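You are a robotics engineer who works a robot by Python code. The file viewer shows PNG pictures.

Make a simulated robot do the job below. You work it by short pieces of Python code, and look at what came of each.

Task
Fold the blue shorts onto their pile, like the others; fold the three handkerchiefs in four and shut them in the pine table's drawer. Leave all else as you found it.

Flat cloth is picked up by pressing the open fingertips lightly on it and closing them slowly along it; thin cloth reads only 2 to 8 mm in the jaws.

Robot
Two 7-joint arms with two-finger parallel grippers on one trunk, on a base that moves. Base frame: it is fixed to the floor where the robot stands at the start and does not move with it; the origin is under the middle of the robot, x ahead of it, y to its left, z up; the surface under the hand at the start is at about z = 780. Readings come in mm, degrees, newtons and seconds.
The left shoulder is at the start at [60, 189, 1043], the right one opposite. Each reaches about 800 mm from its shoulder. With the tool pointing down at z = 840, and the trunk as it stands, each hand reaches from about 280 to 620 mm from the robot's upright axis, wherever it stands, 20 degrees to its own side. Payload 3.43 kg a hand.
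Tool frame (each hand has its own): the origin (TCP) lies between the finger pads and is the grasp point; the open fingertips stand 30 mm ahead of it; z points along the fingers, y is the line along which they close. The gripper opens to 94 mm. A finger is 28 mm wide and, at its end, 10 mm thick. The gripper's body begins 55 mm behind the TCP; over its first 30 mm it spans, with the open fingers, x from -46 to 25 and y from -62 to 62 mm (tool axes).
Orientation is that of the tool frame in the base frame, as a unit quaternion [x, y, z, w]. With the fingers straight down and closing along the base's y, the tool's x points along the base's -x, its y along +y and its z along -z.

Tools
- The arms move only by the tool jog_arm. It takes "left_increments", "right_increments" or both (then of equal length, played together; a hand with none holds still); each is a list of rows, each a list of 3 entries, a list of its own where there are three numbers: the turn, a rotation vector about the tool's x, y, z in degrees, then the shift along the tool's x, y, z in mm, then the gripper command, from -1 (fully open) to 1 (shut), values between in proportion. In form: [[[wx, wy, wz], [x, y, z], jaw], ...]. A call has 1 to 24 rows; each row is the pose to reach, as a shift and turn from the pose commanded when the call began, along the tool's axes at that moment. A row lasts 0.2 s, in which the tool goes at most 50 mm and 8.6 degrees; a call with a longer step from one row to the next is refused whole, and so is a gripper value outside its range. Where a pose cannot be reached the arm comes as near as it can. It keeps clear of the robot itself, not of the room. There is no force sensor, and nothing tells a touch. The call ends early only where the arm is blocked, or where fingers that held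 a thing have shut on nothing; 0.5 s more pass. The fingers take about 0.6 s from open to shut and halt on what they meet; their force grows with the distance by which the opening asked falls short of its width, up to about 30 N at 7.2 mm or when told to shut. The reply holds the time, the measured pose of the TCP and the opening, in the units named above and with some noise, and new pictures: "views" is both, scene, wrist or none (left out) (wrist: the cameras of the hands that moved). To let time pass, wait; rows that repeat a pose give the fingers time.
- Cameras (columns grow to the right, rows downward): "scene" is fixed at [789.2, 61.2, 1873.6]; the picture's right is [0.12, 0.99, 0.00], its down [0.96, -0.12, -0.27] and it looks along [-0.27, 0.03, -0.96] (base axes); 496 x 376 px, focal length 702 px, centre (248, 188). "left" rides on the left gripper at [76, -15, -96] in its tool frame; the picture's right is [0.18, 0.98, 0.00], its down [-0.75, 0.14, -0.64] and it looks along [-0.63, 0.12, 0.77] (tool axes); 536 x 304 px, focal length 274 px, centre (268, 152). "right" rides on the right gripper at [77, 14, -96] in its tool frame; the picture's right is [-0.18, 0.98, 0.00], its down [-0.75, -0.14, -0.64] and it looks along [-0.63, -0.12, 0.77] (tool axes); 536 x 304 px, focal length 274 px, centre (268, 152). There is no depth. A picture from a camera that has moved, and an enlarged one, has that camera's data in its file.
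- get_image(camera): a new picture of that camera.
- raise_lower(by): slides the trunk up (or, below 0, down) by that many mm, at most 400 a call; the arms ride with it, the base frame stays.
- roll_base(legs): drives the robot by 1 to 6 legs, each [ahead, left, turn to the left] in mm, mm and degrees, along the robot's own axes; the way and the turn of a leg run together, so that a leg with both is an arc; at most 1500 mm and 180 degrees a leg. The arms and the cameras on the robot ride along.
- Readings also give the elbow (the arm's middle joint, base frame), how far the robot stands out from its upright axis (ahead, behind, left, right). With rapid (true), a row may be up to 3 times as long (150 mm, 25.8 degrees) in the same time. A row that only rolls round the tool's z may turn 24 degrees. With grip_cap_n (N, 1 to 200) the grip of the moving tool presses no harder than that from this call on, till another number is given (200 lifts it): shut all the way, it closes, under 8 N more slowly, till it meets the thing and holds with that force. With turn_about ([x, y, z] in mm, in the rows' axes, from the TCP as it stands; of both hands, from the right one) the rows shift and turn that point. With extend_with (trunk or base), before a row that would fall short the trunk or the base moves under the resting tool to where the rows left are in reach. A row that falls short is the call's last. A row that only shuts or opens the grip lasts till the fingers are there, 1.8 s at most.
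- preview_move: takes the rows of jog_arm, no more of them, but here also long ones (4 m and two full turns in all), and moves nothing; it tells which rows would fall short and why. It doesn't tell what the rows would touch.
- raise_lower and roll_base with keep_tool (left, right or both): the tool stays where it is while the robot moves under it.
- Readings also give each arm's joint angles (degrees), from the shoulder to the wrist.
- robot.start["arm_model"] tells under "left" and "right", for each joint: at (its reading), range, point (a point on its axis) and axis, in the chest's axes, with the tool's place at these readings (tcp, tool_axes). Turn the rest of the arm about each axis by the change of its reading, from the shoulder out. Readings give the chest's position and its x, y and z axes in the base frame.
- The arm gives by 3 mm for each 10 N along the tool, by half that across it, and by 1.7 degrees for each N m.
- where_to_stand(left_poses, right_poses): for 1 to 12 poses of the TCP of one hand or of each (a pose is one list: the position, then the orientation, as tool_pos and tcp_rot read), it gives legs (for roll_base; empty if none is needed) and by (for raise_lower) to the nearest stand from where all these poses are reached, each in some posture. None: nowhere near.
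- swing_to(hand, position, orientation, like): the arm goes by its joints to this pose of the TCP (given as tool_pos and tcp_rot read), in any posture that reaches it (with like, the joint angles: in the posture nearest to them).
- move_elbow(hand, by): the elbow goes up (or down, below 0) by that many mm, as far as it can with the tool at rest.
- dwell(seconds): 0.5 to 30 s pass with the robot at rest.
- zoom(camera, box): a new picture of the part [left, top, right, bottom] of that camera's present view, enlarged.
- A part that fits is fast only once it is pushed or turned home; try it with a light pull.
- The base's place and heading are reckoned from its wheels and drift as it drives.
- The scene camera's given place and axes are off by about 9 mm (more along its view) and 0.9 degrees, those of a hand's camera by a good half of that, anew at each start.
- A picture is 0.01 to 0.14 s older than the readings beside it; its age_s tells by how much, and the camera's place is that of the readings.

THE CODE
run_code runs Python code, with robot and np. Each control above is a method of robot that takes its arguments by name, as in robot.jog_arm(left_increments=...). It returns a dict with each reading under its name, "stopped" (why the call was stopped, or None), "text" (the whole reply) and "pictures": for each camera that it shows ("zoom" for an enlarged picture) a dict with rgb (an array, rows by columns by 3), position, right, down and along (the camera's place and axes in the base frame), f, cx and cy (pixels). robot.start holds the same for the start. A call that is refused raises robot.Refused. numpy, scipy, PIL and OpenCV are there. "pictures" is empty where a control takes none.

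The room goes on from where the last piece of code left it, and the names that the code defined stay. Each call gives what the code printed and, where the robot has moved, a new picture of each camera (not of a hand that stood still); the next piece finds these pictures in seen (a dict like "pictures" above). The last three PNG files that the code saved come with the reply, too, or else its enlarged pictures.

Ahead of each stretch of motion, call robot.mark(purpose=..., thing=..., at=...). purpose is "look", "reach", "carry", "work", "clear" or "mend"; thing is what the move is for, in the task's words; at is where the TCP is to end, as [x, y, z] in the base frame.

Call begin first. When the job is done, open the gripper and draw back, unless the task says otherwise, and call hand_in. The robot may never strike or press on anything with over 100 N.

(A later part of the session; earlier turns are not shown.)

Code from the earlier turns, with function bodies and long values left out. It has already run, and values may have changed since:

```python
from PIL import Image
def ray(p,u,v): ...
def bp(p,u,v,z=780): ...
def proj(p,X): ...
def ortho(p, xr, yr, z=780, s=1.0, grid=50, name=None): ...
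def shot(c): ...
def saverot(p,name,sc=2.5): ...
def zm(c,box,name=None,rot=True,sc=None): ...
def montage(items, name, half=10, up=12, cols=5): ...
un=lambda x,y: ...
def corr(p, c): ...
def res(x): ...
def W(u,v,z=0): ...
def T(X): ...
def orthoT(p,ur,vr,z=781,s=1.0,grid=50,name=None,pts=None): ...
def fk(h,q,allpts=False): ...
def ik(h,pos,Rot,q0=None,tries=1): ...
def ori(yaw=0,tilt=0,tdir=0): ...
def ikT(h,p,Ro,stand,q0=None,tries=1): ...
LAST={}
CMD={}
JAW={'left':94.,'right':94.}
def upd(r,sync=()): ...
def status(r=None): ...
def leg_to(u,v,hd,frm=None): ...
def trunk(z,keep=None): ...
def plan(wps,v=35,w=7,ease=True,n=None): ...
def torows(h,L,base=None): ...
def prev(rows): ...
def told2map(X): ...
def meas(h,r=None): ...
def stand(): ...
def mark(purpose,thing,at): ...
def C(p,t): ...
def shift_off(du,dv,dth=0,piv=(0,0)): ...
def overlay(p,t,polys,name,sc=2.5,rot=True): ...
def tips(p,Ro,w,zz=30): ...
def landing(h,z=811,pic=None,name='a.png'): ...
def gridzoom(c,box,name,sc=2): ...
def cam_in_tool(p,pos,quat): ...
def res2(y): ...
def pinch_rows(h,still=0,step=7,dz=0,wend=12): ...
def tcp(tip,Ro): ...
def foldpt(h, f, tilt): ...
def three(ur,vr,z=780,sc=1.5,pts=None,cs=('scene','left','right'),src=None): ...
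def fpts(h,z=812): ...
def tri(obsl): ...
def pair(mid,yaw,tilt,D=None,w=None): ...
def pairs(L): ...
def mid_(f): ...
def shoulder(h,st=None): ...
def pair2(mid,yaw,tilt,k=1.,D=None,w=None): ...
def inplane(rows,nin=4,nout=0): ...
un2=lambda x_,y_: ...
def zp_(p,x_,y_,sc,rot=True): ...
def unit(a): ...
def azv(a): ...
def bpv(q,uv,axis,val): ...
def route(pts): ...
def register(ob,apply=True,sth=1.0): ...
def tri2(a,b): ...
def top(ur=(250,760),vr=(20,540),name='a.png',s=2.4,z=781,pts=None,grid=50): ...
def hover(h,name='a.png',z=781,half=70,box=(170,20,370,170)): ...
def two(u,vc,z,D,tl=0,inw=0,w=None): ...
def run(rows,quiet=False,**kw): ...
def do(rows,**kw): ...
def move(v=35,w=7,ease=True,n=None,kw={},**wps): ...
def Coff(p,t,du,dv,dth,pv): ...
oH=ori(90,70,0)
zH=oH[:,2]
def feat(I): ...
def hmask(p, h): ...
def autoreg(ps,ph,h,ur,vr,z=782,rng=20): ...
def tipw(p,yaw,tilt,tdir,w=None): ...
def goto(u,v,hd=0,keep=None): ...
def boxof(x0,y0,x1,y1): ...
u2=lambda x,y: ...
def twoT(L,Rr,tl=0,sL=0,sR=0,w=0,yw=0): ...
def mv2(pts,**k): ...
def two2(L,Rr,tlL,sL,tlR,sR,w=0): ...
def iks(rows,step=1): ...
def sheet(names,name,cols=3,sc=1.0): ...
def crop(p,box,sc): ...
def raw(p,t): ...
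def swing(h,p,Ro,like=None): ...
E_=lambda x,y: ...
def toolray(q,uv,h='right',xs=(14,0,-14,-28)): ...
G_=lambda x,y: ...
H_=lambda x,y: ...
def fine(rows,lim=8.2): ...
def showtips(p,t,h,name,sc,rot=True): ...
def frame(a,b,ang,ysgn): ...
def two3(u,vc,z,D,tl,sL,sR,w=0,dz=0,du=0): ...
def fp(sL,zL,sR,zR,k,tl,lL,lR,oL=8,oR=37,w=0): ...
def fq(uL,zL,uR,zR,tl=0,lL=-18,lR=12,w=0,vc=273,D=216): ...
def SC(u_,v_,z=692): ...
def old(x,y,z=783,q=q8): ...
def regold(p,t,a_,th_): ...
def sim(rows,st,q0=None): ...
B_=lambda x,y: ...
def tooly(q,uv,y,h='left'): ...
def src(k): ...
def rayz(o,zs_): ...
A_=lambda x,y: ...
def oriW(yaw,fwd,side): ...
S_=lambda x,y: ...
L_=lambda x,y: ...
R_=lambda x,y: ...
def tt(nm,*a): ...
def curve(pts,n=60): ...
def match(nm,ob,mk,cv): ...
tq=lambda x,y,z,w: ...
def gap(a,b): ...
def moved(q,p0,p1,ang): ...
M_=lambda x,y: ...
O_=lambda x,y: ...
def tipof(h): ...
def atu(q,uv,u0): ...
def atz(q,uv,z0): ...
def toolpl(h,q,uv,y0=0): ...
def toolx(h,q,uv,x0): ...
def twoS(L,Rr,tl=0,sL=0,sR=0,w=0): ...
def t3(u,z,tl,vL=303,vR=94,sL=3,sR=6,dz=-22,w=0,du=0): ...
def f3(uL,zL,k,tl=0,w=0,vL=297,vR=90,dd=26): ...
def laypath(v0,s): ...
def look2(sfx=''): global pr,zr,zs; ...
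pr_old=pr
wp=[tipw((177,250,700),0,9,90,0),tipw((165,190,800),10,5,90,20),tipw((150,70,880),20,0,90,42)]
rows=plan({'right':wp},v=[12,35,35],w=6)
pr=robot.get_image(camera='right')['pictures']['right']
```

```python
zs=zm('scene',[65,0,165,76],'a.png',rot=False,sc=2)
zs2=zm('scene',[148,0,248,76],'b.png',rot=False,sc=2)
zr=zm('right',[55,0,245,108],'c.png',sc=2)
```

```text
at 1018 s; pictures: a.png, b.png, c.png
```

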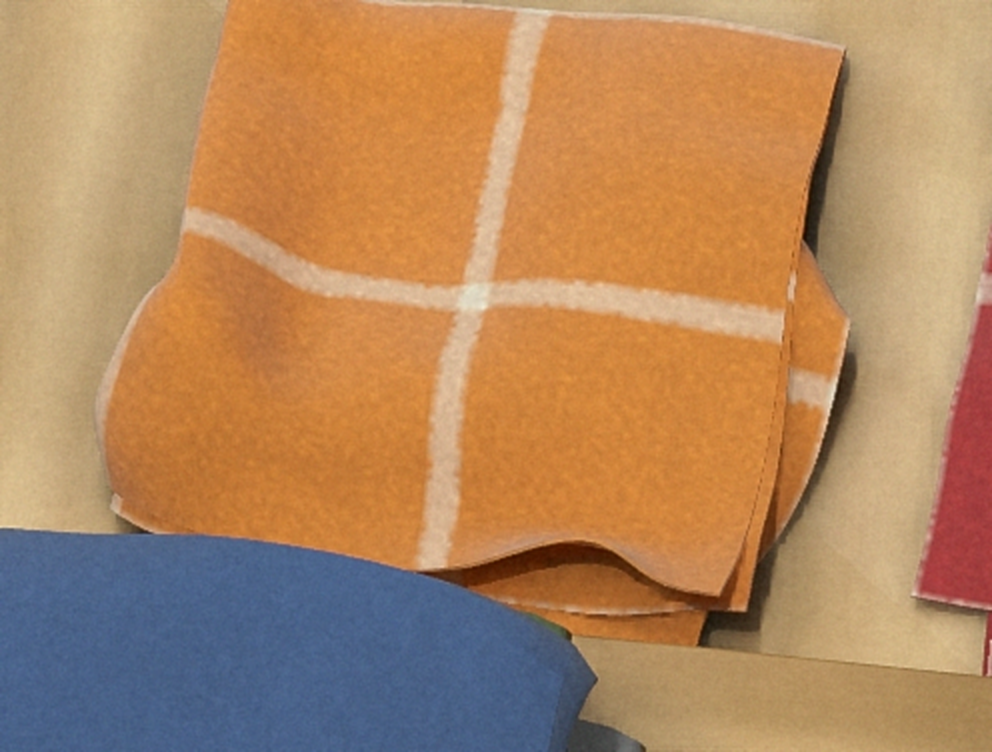

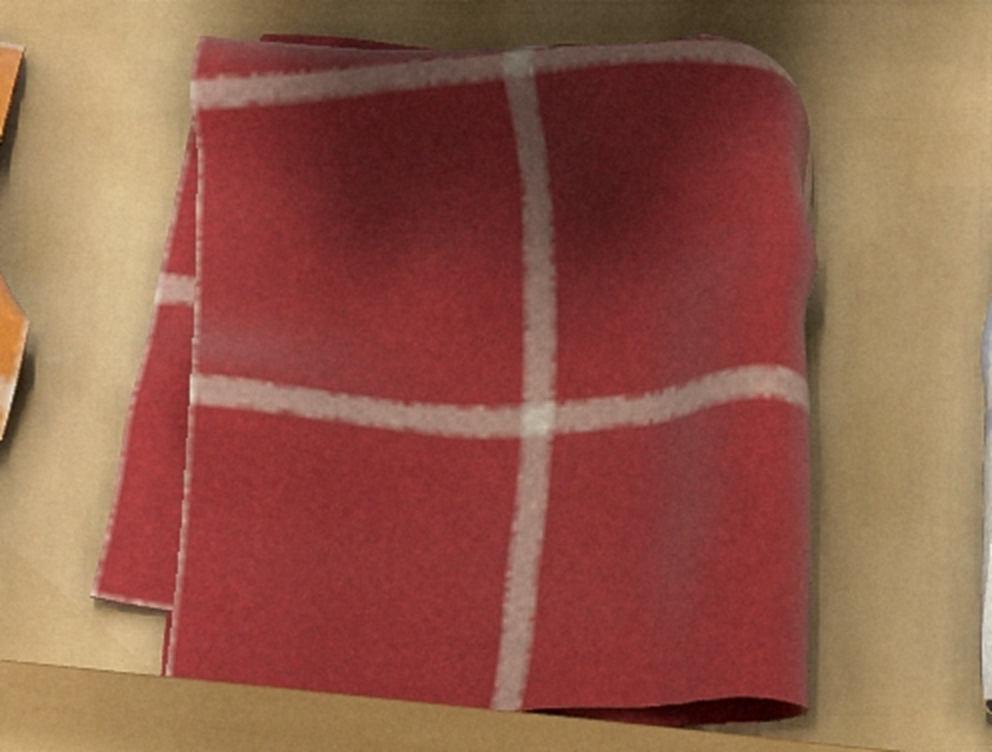

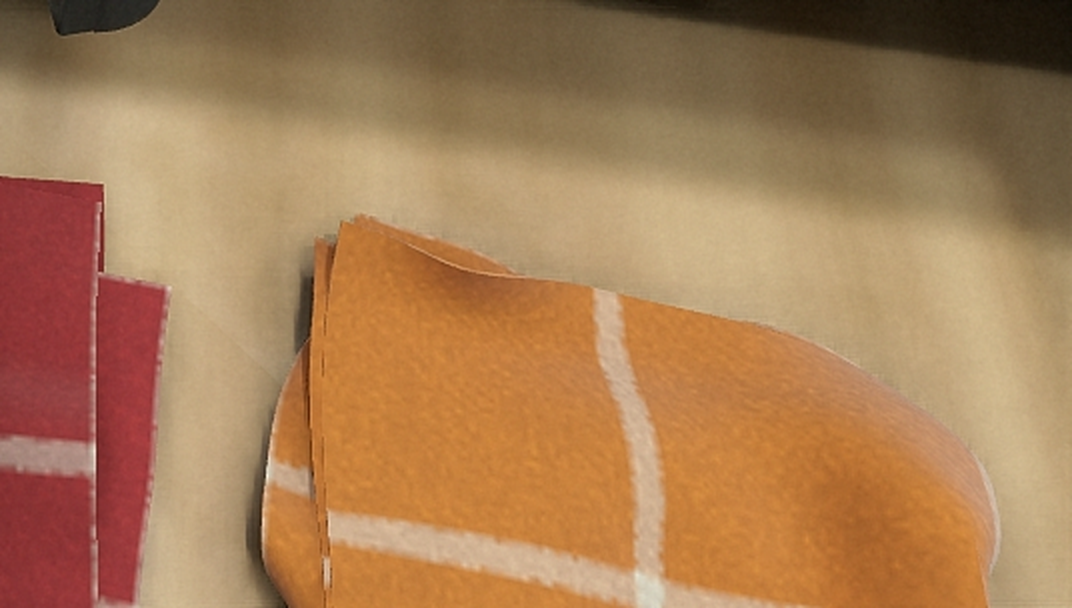

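```python
import linecache
ks=sorted(int(k[4:]) for k in linecache.cache if k.startswith('code') and k[4:].isdigit())
hit=[k for k in ks if 'oH' in src(k)]
print(hit)
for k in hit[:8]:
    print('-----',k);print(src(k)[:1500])
```

```text
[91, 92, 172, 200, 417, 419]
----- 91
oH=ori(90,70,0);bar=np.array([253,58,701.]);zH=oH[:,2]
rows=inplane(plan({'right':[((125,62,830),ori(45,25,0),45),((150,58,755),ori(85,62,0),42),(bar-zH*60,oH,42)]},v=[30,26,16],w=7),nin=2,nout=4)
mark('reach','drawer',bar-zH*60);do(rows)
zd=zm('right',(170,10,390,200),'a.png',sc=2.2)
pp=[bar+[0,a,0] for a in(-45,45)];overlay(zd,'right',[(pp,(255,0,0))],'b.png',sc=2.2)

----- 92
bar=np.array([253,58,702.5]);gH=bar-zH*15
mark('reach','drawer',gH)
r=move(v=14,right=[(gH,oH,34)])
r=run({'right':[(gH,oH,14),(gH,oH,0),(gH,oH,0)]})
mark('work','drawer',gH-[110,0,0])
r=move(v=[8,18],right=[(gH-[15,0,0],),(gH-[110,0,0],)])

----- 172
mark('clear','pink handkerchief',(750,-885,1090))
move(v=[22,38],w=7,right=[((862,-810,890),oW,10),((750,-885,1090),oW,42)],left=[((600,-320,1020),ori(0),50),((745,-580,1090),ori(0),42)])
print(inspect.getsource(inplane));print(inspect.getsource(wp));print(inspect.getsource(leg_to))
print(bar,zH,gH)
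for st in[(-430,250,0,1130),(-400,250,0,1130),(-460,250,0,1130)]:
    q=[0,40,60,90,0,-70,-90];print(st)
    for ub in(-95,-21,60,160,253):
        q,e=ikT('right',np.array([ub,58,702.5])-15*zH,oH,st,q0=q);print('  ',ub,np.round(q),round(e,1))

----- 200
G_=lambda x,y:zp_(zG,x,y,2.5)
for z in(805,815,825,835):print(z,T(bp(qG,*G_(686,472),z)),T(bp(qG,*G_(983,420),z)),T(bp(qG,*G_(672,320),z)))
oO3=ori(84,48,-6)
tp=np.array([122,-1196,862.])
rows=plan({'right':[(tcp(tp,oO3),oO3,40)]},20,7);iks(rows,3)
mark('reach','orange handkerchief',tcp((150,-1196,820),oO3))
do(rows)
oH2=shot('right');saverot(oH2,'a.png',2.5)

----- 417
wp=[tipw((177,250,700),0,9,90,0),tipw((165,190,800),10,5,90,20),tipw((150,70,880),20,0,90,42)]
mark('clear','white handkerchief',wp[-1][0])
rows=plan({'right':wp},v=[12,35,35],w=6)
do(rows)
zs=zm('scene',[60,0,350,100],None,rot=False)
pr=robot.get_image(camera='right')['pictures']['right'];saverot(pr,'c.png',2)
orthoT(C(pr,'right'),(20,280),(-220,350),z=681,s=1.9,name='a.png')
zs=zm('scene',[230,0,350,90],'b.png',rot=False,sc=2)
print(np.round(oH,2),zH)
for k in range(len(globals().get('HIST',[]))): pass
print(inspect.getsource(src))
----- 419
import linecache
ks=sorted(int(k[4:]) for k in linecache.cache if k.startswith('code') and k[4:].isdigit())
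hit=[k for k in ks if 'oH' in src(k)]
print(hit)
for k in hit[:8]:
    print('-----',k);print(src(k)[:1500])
at 1018 s; pictures: none, as the robot has not moved
```

```python
barO=np.array([-21,58,702.5]);pre=barO-zH*65
mark('reach','drawer',pre)
goto(-415,250,0)
trunk(1130);JAW['right']=42;JAW['left']=46
print(CMD['right'][0])
rows=inplane(plan({'right':[((-55,75,835),ori(50,28,0),42),((-100,60,780),ori(85,60,0),42),(pre,oH,42)]},v=[30,26,16],w=7),nin=2,nout=4)
iks(rows,3)
r=prev(rows)
pr=robot.get_image(camera='right')['pictures']['right'];saverot(pr,'c.png',2)
qr0=C(pr,'right')
overlay(pr,'right',[([barO+[0,a,0] for a in(-45,45)],(255,0,0)),([np.array([261,a,780.]) for a in(-100,521)],(0,255,0))],'b.png',sc=2)
```

```text
t 1019.5 stand [-421.1  250.     0.1 1191.6]
left [-23.7 550.8 905.9] err [0. 0. 0.] rot err 0.0 w 45.5 q [ 18.2  34.4  28.7 101.7  -0.1  15.2  32. ]
right [ -3.1 105.5 909.7] err [0. 0. 0.] rot err 0.0 w 42.9 q [ -6.9  38.6  20.5 106.1  -0.5  14.8 -12.2]
t 1020.8 stand [-421.   250.1    0.1 1130. ]
left [-24.4 550.4 844.7] err [0. 0. 0.] rot err 0.0 w 45.5 q [ 18.2  34.3  28.6 101.9  -0.1  15.2  32. ]
right [ -3.4 106.  848.5] err [0. 0. 0.] rot err 0.0 w 42.9 q [ -6.9  38.1  21.1 105.8  -0.5  15.  -12.1]
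[ -3.4 106.  848.5]
right [ -7.  37.  22. 107.  -3.  11. -12.] 0.0
right [ -4.  31.  31. 119.   0. -17. -33.] 0.0
right [ -2.  30.  43. 123.   0. -47. -50.] 0.0
right [ -1.  37.  58. 117.   0. -77. -67.] 0.0
right [   0.   52.   70.  100.    0. -100.  -83.] 0.0
right [   1.   67.   70.   83.   -1. -107.  -89.] 0.0
right [   2.   73.   68.   76.   -2. -108.  -91.] 0.0
18 rows: right hand would fall short: row 10, 11, 12, 13, 14, 15, 16, 17, 18 (row 10: the arm would meet the robot's body; short by 6.0 mm and 4.0 degrees; another posture of the arm reaches the last pose; with extend_with the robot looks for a place from which the rows are in reach)
at 1021 s; pictures: scene, right, left, c.png, b.png
```

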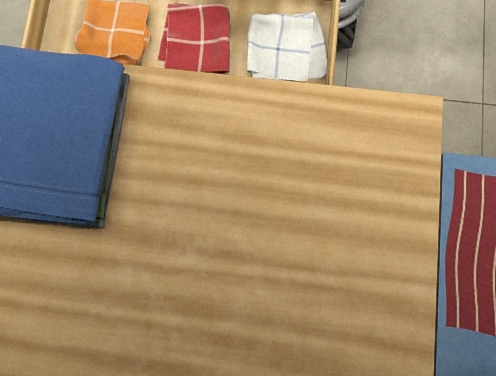

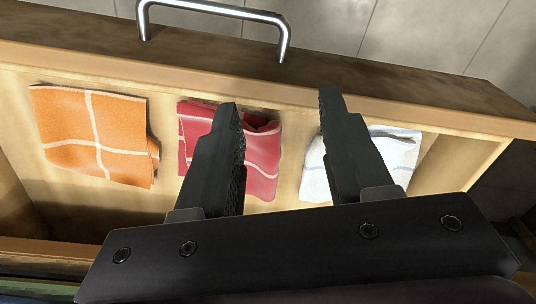

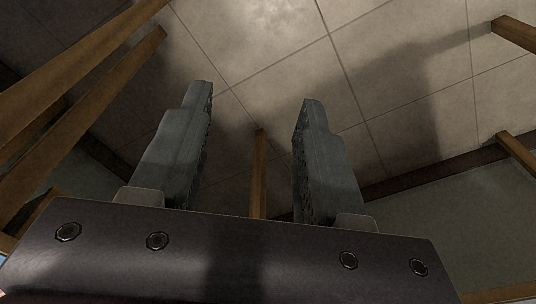

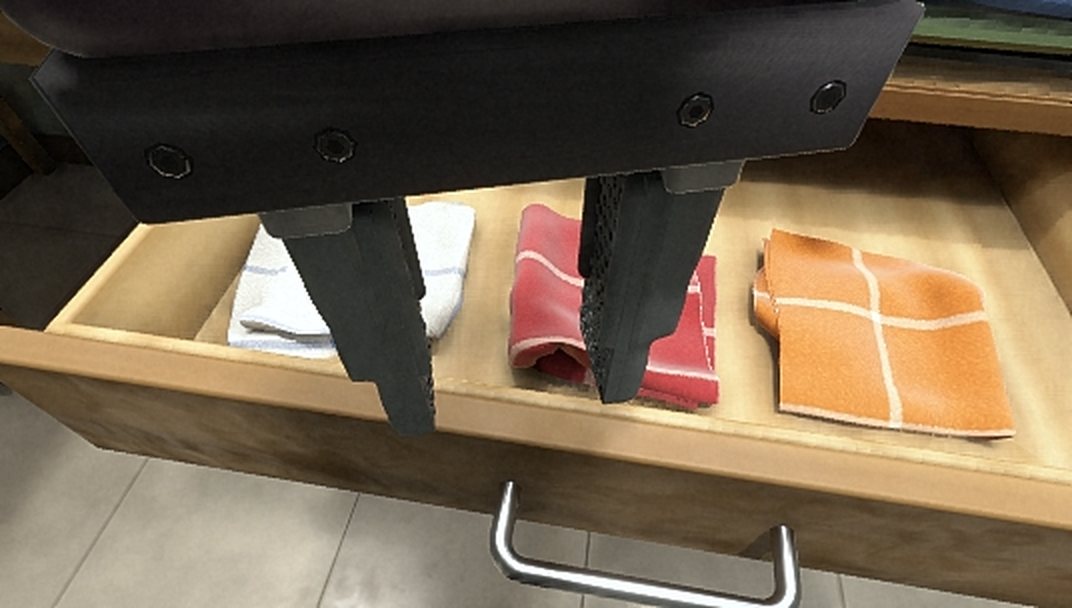

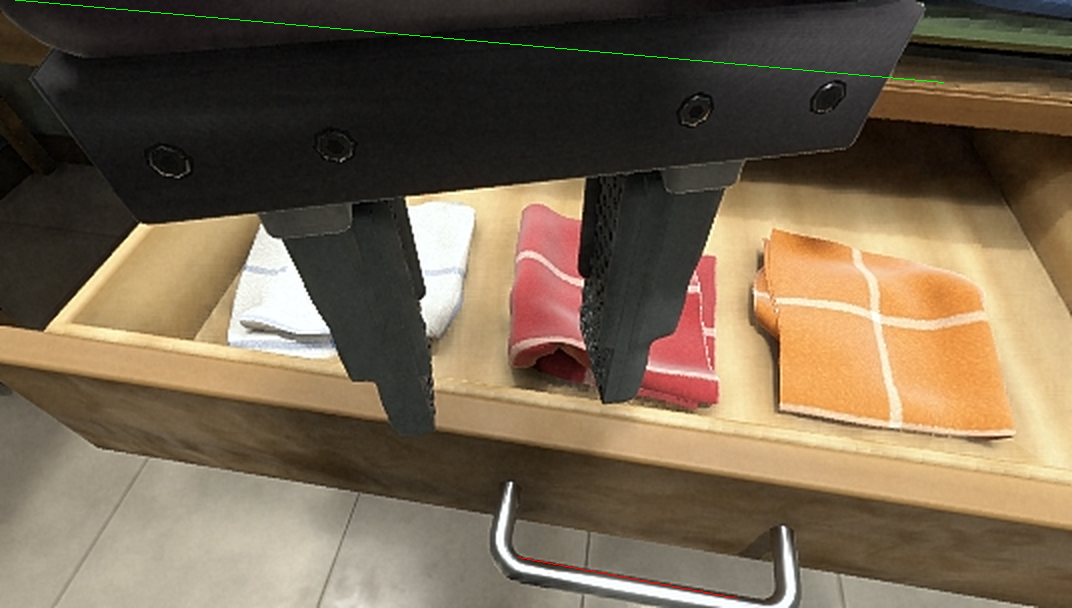

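```python
for tl in (55,50):
    oS=ori(90,tl,0);zS=oS[:,2];pre=barO+[-3,0,0]-zS*60
    rows=inplane(plan({'right':[((-45,75,820),ori(55,22,0),36),((-72,60,772),ori(85,tl-7,0),34),(pre,oS,32)]},v=[30,26,16],w=7),nin=2,nout=4)
    r=prev(rows)
    q=LAST['right_joint angles']
    for ub in(-24,60,160,256):
        q,e=ikT('right',np.array([ub,58,702.5])-15*zS,oS,stand(),q0=[0,60,60,80,0,-70,-90]);print('  ',ub,np.round(q),round(e,1))
zr=zm('right',[165,85,305,175],'a.png',sc=2)
qr=C(zr,'right');qs=C(zs2,'scene');p,Ro=meas('right')
```

```text
16 rows: every row is in reach
   -24 [  1.  61.  65.  81.  -1. -82. -91.] 0.0
   60 [  1.  62.  56.  75.  -1. -67. -90.] 0.0
   160 [  1.  69.  43.  63.  -0. -50. -90.] 0.0
   256 [  0.  83.  26.  47.  -1. -31. -90.] 0.0
15 rows: every row is in reach
   -24 [  1.  58.  64.  84.  -1. -75. -90.] 0.0
   60 [  1.  59.  54.  77.  -1. -61. -90.] 0.0
   160 [  1.  67.  42.  64.  -0. -43. -90.] 0.0
   256 [  0.  82.  25.  47.  -1. -24. -90.] 0.0
at 1021 s; pictures: scene, a.png
```

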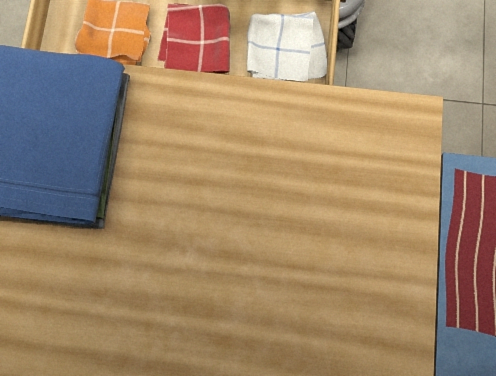

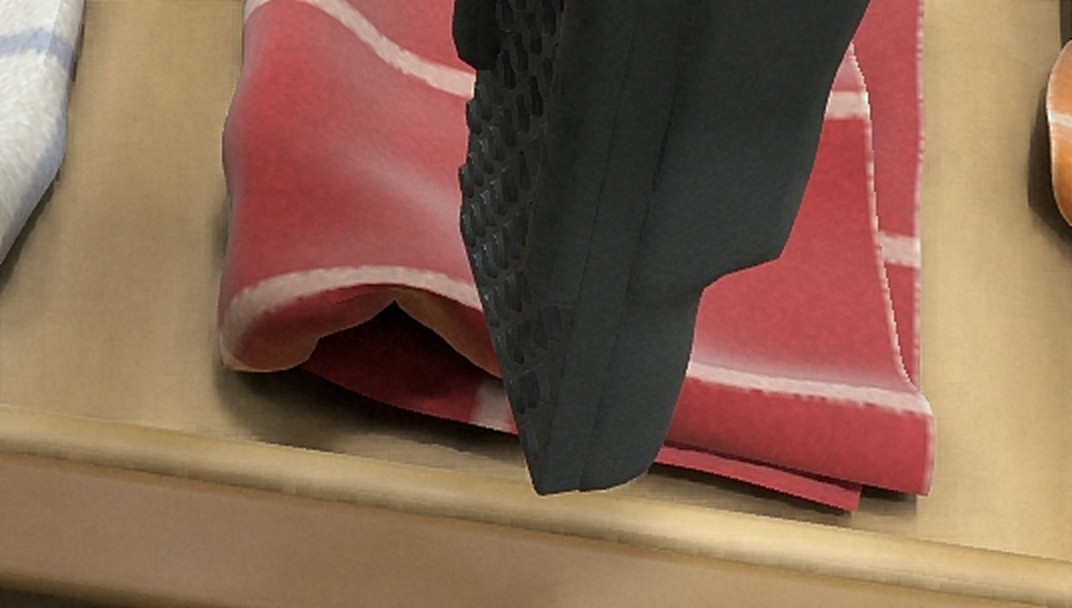

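```python
for xy in((370,272),(290,280),(240,310),(450,285),(700,372),(920,402)):
    print('R',xy,[atz(qr,zp_(zr,*xy,2),z).round(0).tolist() for z in (685,695,705,715)])
for xy in((770,68),(720,50),(650,48),(520,62),(400,75),(197,95)):
    print('S',xy,[atz(qs,zp_(zs2,*xy,2,rot=False),z).round(0).tolist() for z in (685,695,705,715)])
```

```text
R (370, 272) [[105.0, 107.0, 685.0], [98.0, 106.0, 695.0], [91.0, 105.0, 705.0], [84.0, 105.0, 715.0]]
R (290, 280) [[101.0, 120.0, 685.0], [94.0, 119.0, 695.0], [87.0, 118.0, 705.0], [80.0, 117.0, 715.0]]
R (240, 310) [[93.0, 128.0, 685.0], [87.0, 126.0, 695.0], [80.0, 125.0, 705.0], [74.0, 123.0, 715.0]]
R (450, 285) [[105.0, 93.0, 685.0], [98.0, 93.0, 695.0], [91.0, 92.0, 705.0], [84.0, 92.0, 715.0]]
R (700, 372) [[94.0, 50.0, 685.0], [88.0, 51.0, 695.0], [81.0, 52.0, 705.0], [74.0, 54.0, 715.0]]
R (920, 402) [[95.0, 13.0, 685.0], [88.0, 16.0, 695.0], [81.0, 19.0, 705.0], [75.0, 22.0, 715.0]]
S (770, 68) [[80.0, 126.0, 685.0], [86.0, 127.0, 695.0], [92.0, 128.0, 705.0], [97.0, 129.0, 715.0]]
S (720, 50) [[78.0, 116.0, 685.0], [83.0, 117.0, 695.0], [89.0, 118.0, 705.0], [95.0, 119.0, 715.0]]
S (650, 48) [[79.0, 103.0, 685.0], [84.0, 104.0, 695.0], [90.0, 105.0, 705.0], [96.0, 106.0, 715.0]]
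S (520, 62) [[85.0, 78.0, 685.0], [90.0, 80.0, 695.0], [96.0, 81.0, 705.0], [101.0, 82.0, 715.0]]
S (400, 75) [[90.0, 56.0, 685.0], [96.0, 57.0, 695.0], [101.0, 59.0, 705.0], [107.0, 60.0, 715.0]]
S (197, 95) [[99.0, 18.0, 685.0], [104.0, 19.0, 695.0], [110.0, 21.0, 705.0], [115.0, 23.0, 715.0]]
at 1021 s; pictures: none, as the robot has not moved
```

```python
wp=[((80,104,800),ori(20),0),((92,103,742),ori(20),0),((92,100,716),ori(20),0),((92,89,713),ori(20),0),((91,88,735),ori(20),0),((70,80,830),ori(30),20)]
mark('work','red handkerchief',wp[3][0])
rows=plan({'right':wp},v=[35,22,9,5,12,30],w=7)
do(rows)
zs=zm('scene',[148,0,248,76],'b.png',rot=False,sc=2)
pr=robot.get_image(camera='right')['pictures']['right'];saverot(pr,'c.png',2)
```

```text
18 rows: every row is in reach
t 1025.3 stand [-421.   250.1    0.1 1130. ]
left [-24.1 550.6 844.4] err [ 0.3  0.1 -0.3] rot err 0.0 w 45.5 q [ 18.2  34.3  28.6 101.9  -0.1  15.1  32. ]
right [ 69.9  79.8 829.8] err [-0.1 -0.2 -0.2] rot err 0.4 w 21.1 q [ -2.3  49.1  17.1  88.8  -0.5  24.6 -27.2]
at 1025 s; pictures: scene, right, b.png, c.png
```

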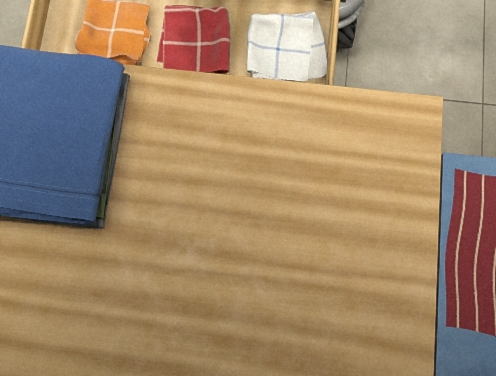

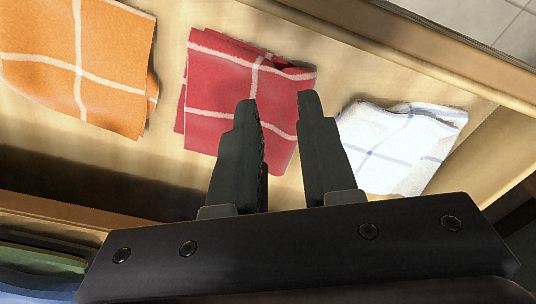

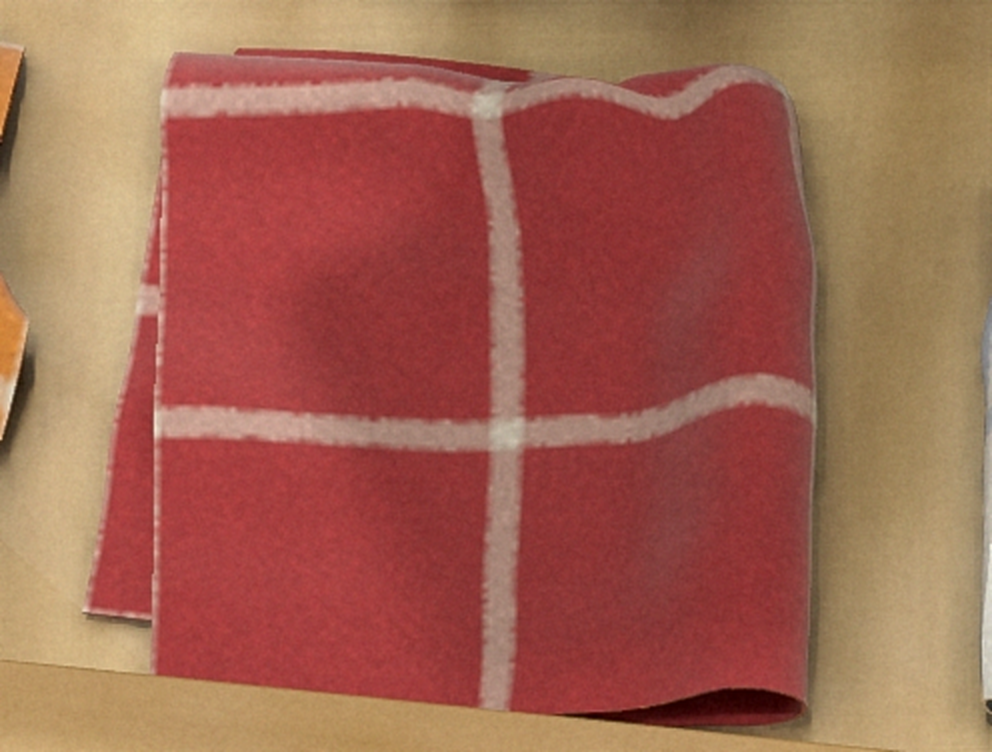

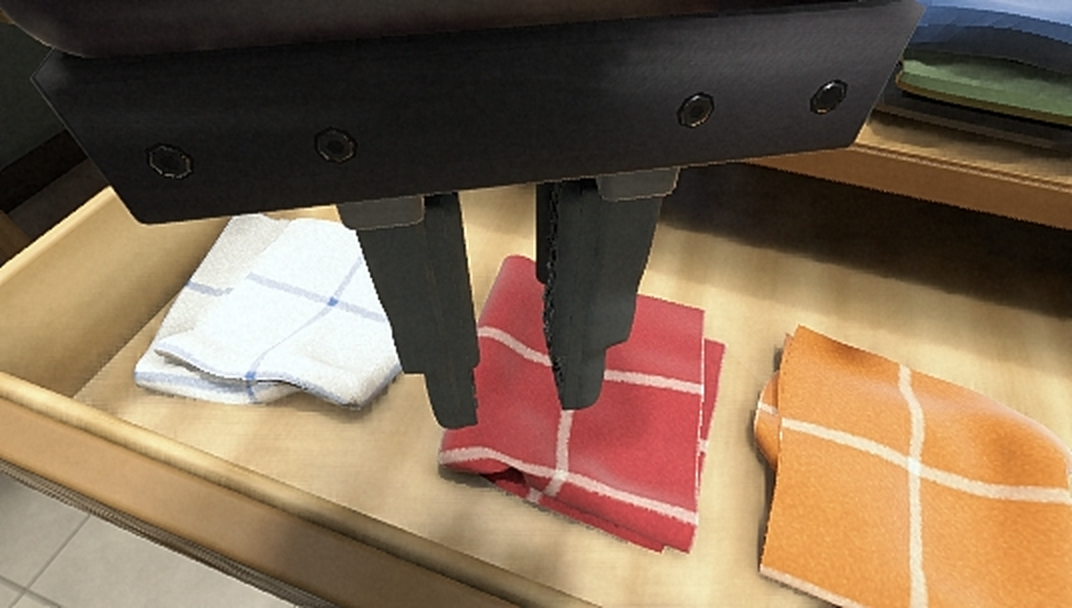

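```python
oS=ori(90,55,0);zS=oS[:,2];barO=np.array([-23,58,702.]);pre=barO-zS*60
rows=inplane(plan({'right':[((-35,72,822),ori(60,22,0),32),((-74,60,772),ori(86,48,0),32),(pre,oS,32)]},v=[32,26,16],w=7),nin=2,nout=4)
mark('reach','drawer',pre);do(rows)
zd=zm('right',(150,10,390,200),'a.png',sc=2)
overlay(zd,'right',[([barO+[0,a,0] for a in(-45,45)],(255,0,0))],'b.png',sc=2)
```

```text
15 rows: every row is in reach
t 1028.7 stand [-421.   250.1    0.1 1129.7]
left [-24.1 550.6 844.4] err [ 0.3  0.1 -0.3] rot err 0.0 w 45.5 q [ 18.2  34.8  27.7 102.5  -0.1  15.   32. ]
right [-72.2  57.5 736.2] err [-0.1 -0.5 -0.2] rot err 0.1 w 30.0 q [  2.5  60.   64.1  92.5  -1.9 -91.8 -91.5]
at 1029 s; pictures: scene, right, a.png, b.png
```

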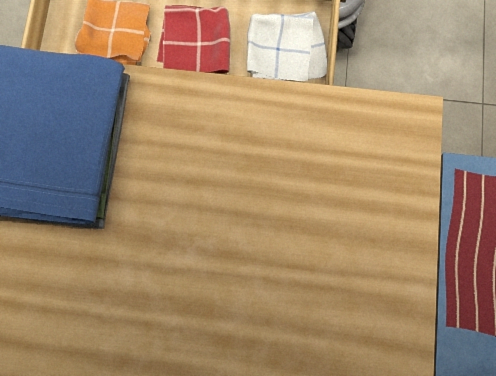

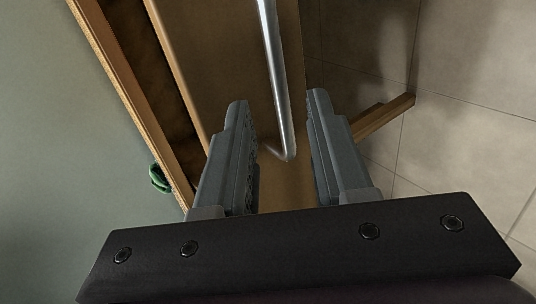

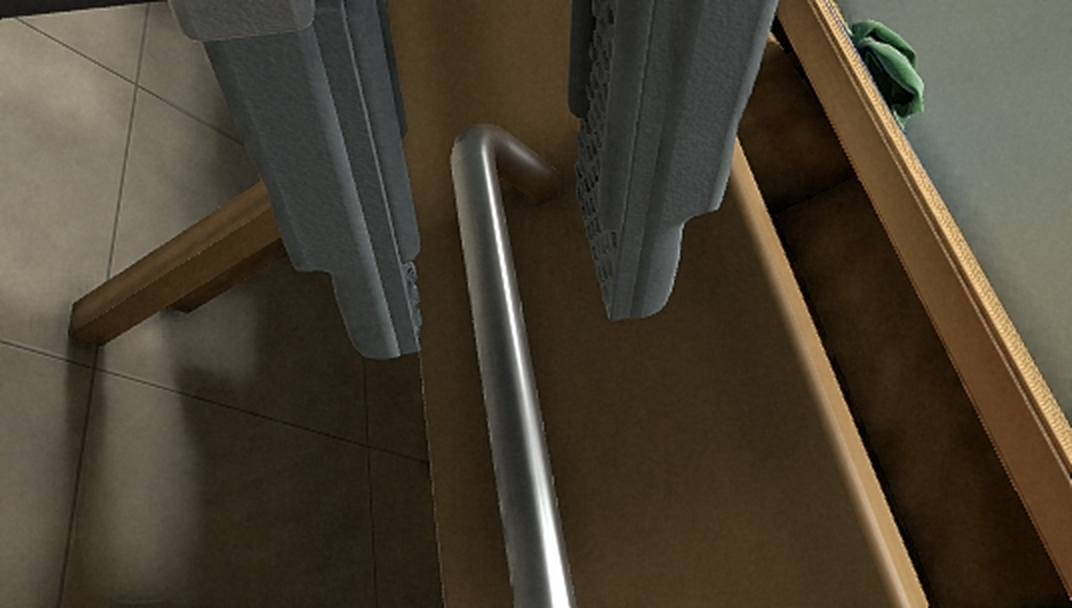

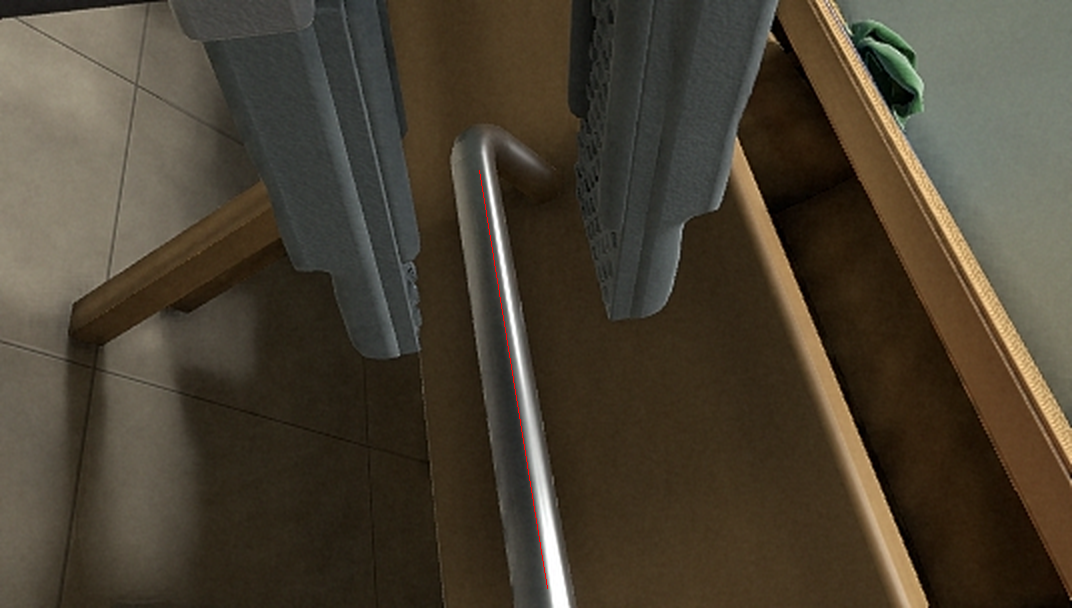

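```python
gS=barO+[-.5,0,-.7]-zS*15
mark('reach','drawer',gS)
move(v=14,right=[(gS,oS,28)])
run({'right':[(gS,oS,14),(gS,oS,0),(gS,oS,0)]})
mark('work','drawer',gS+[276,0,0])
move(v=[8,20,12],right=[(gS+[15,0,0],),(gS+[235,0,0],),(gS+[265,0,0],)])
pr=robot.get_image(camera='right')['pictures']['right'];saverot(pr,'c.png',2)
zs=zm('scene',[0,0,400,200],'b.png',rot=False,sc=2)
```

```text
5 rows: every row is in reach
t 1030.2 stand [-421.   250.1    0.1 1129.7]
left [-24.1 550.5 844.4] err [ 0.3  0.  -0.3] rot err 0.0 w 45.5 q [ 18.2  34.8  27.7 102.5  -0.1  15.   32. ]
right [-35.6  57.4 709.4] err [ 0.2 -0.6 -0.5] rot err 0.2 w 30.0 q [  2.   64.8  59.4  85.3  -1.5 -84.6 -91. ]
t 1031.1 stand [-421.1  250.     0.1 1129.8]
left [-24.2 550.5 844.4] err [ 0.2  0.  -0.3] rot err 0.0 w 45.5 q [ 18.2  34.9  27.7 102.4  -0.1  15.   32. ]
right [-35.7  57.5 709.8] err [ 0.1 -0.5 -0.1] rot err 0.2 w 9.6 q [  1.9  64.7  59.3  85.4  -1.3 -84.5 -91.1]
17 rows: every row is in reach
t 1034.8 stand [-421.   250.1    0.1 1129.7]
left [-24.3 550.7 844.5] err [ 0.1  0.3 -0.2] rot err 0.0 w 45.5 q [ 18.2  34.8  27.7 102.5  -0.1  15.   32. ]
right [228.5  58.  710.3] err [-0.7  0.   0.4] rot err 0.4 w 9.6 q [  0.8  80.8  27.2  53.1  -1.  -36.2 -89.9]
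at 1035 s; pictures: scene, right, c.png, b.png
```

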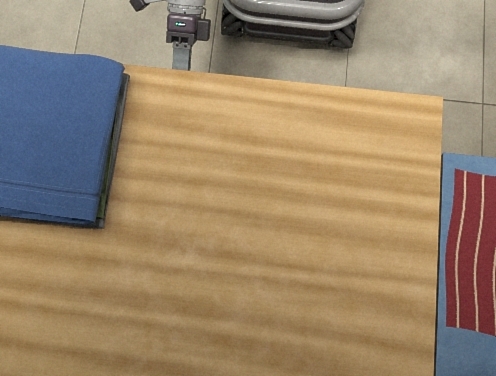

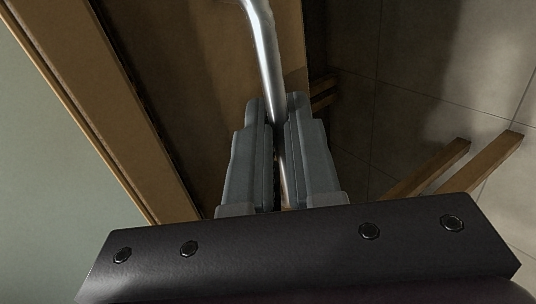

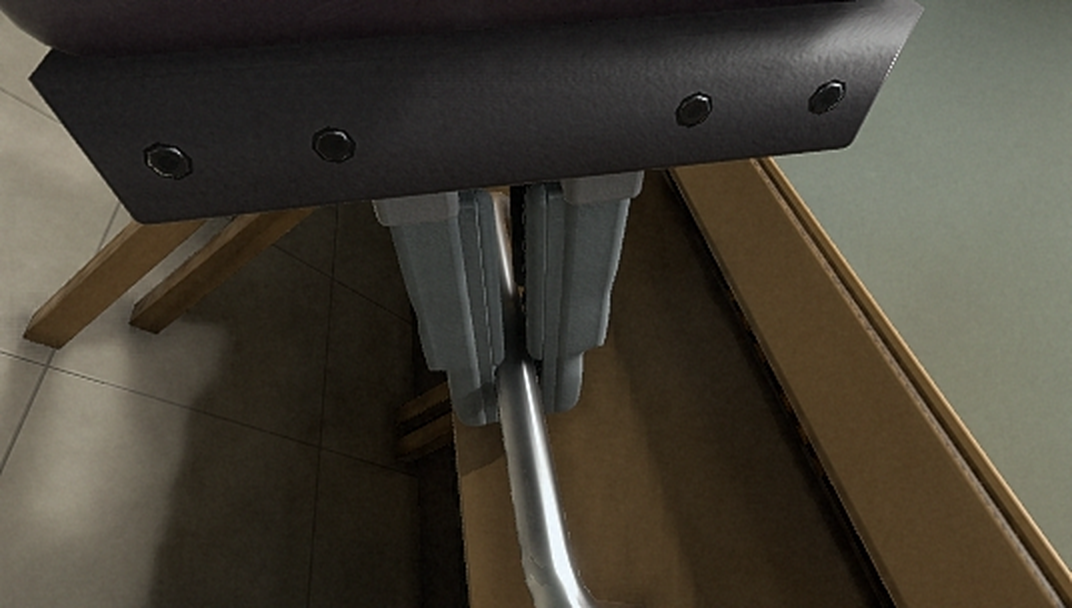

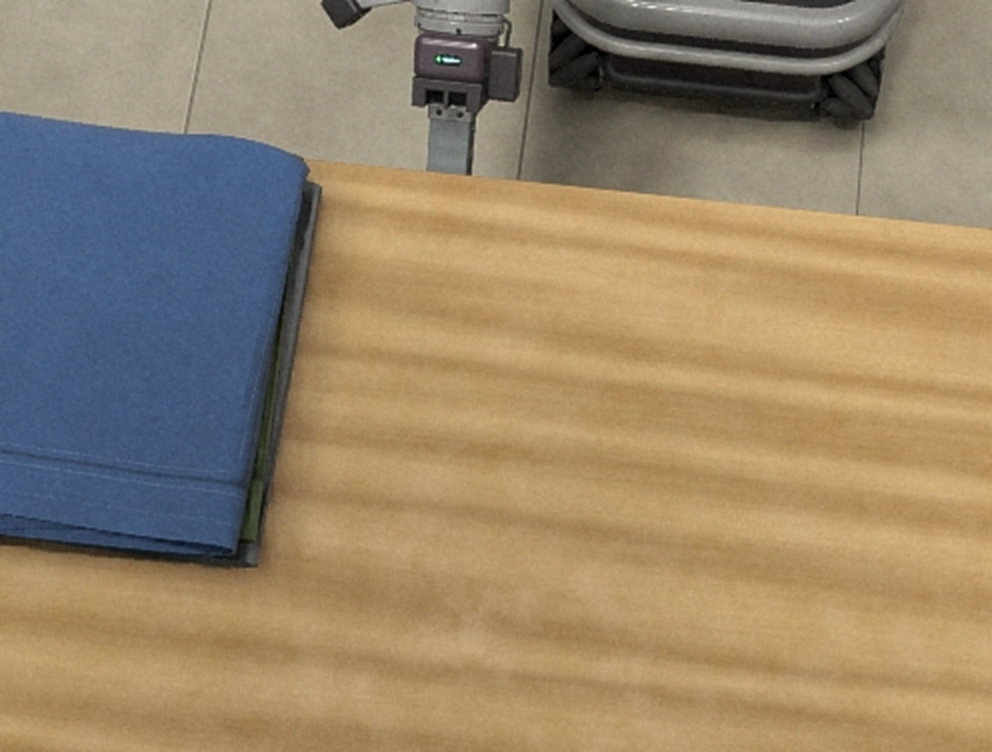

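```python
move(v=3.5,right=[(gS+[278,0,0],)])
print('travel',meas('right')[0][0]+35.7)
```

```text
6 rows: every row is in reach
t 1036.1 stand [-421.2  250.     0.1 1129.9]
left [-25.2 550.7 845. ] err [-0.9  0.3  0.3] rot err 0.2 w 45.5 q [ 18.2  34.9  27.6 102.4  -0.1  15.1  32.1]
right [236.8  58.1 710.2] err [-5.4  0.1  0.3] rot err 0.3 w 9.6 q [  0.8  82.8  25.4  50.7  -1.1 -33.8 -89.8]
travel 272.52812380436893
at 1036 s; pictures: scene, right
```

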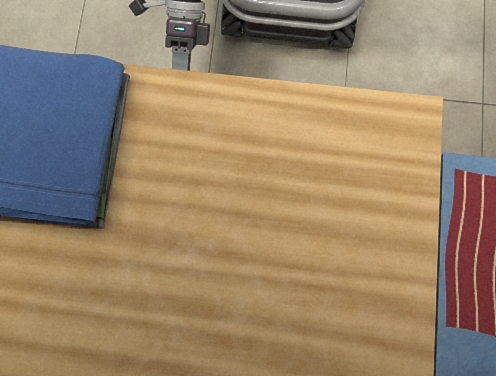

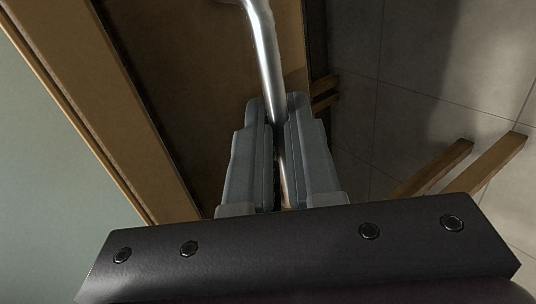

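```python
g1=gS+[273.5,0,0]
endp=np.array([60,58,860.])
mark('clear','drawer',endp)
run({'right':[(g1,oS,0),(g1,oS,26),(g1,oS,26)]},quiet=True)
rows=plan({'right':[(g1-zS*45,oS,28),(endp,ori(90,50,0),80)]},v=[14,32],w=6)
rows['right']=[(a,b,c) for a,b,c in rows['right']]
do(rows)
pr=robot.get_image(camera='right')['pictures']['right']
Image.fromarray(np.asarray(pr['rgb']).astype('uint8')).rotate(90,expand=True).resize((608,1072),Image.LANCZOS).save('c.png')
overlay(pr,'right',[([np.array([250,58+a,702.]) for a in(-45,45)],(255,0,0))],'b.png',sc=2)
sc_=robot.get_image(camera='scene')['pictures']['scene']
Image.fromarray(np.asarray(sc_['rgb']).astype('uint8')).resize((992,752),Image.LANCZOS).save('a.png')
```

```text
11 rows: every row is in reach
t 1039.8 stand [-421.   250.1    0.1 1129.7]
left [-23.8 550.8 844.3] err [ 0.5  0.4 -0.4] rot err 0.0 w 45.5 q [ 18.2  34.9  27.7 102.5  -0.1  15.   32. ]
right [ 60.6  57.3 859.3] err [ 0.6 -0.7 -0.7] rot err 0.3 w 79.9 q [  1.4  30.1  49.  104.7  -1.4 -54.1 -90.1]
at 1040 s; pictures: scene, right, c.png, b.png, a.png
```

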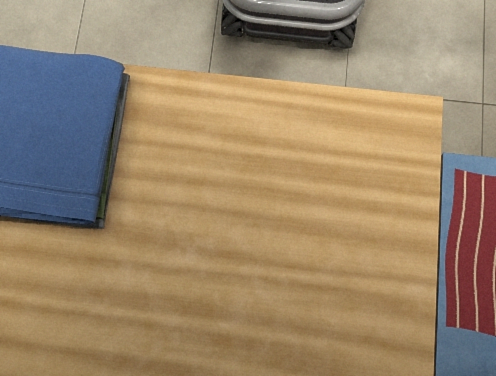

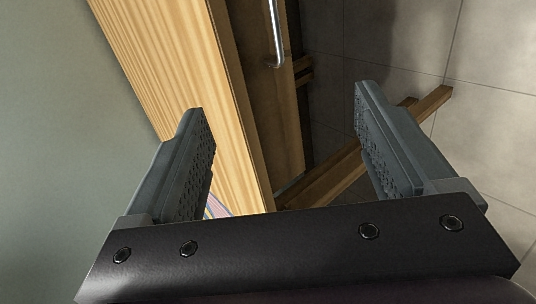

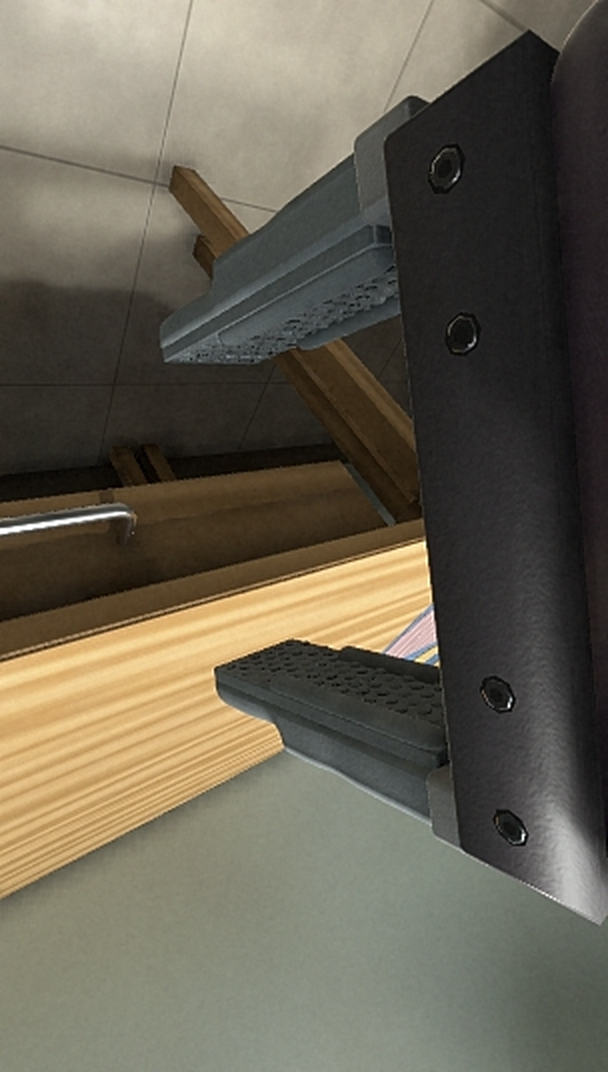

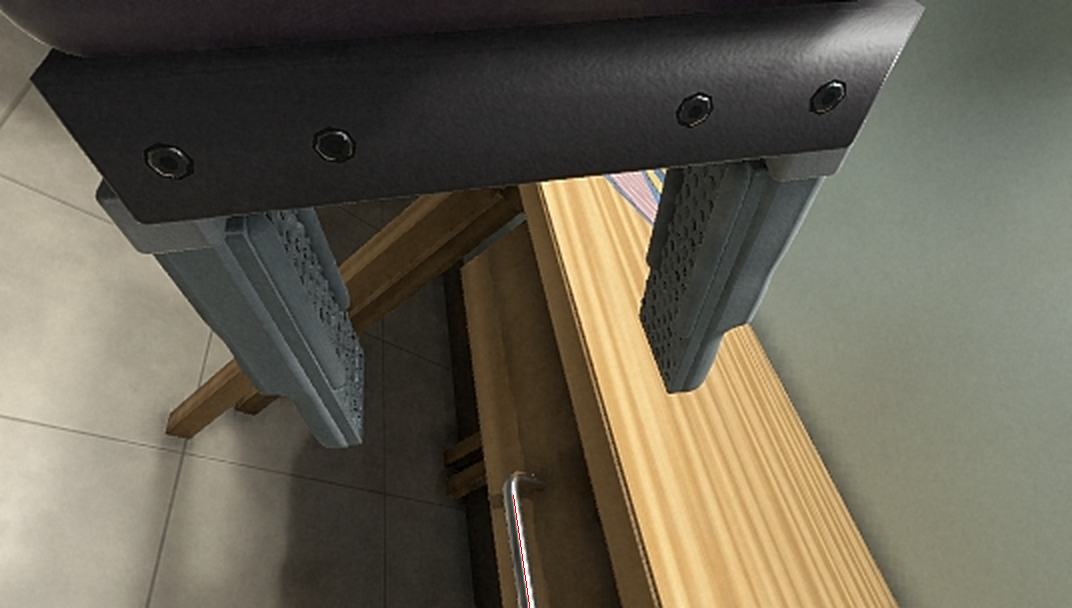

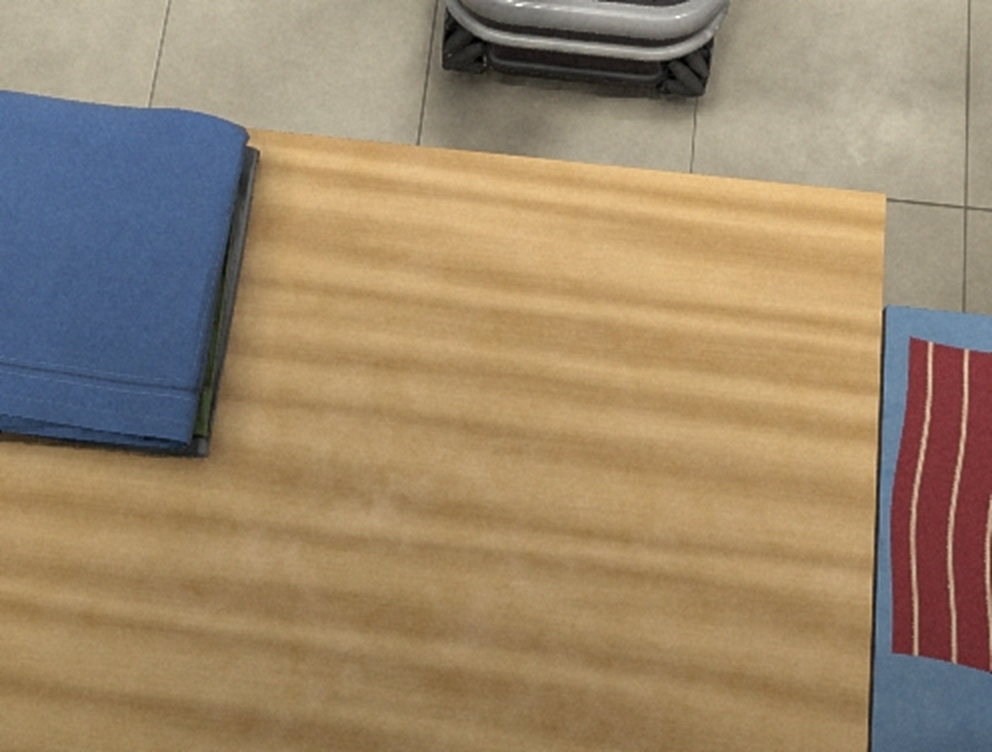

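Request:
hand_in()

```text
Handed in.
```

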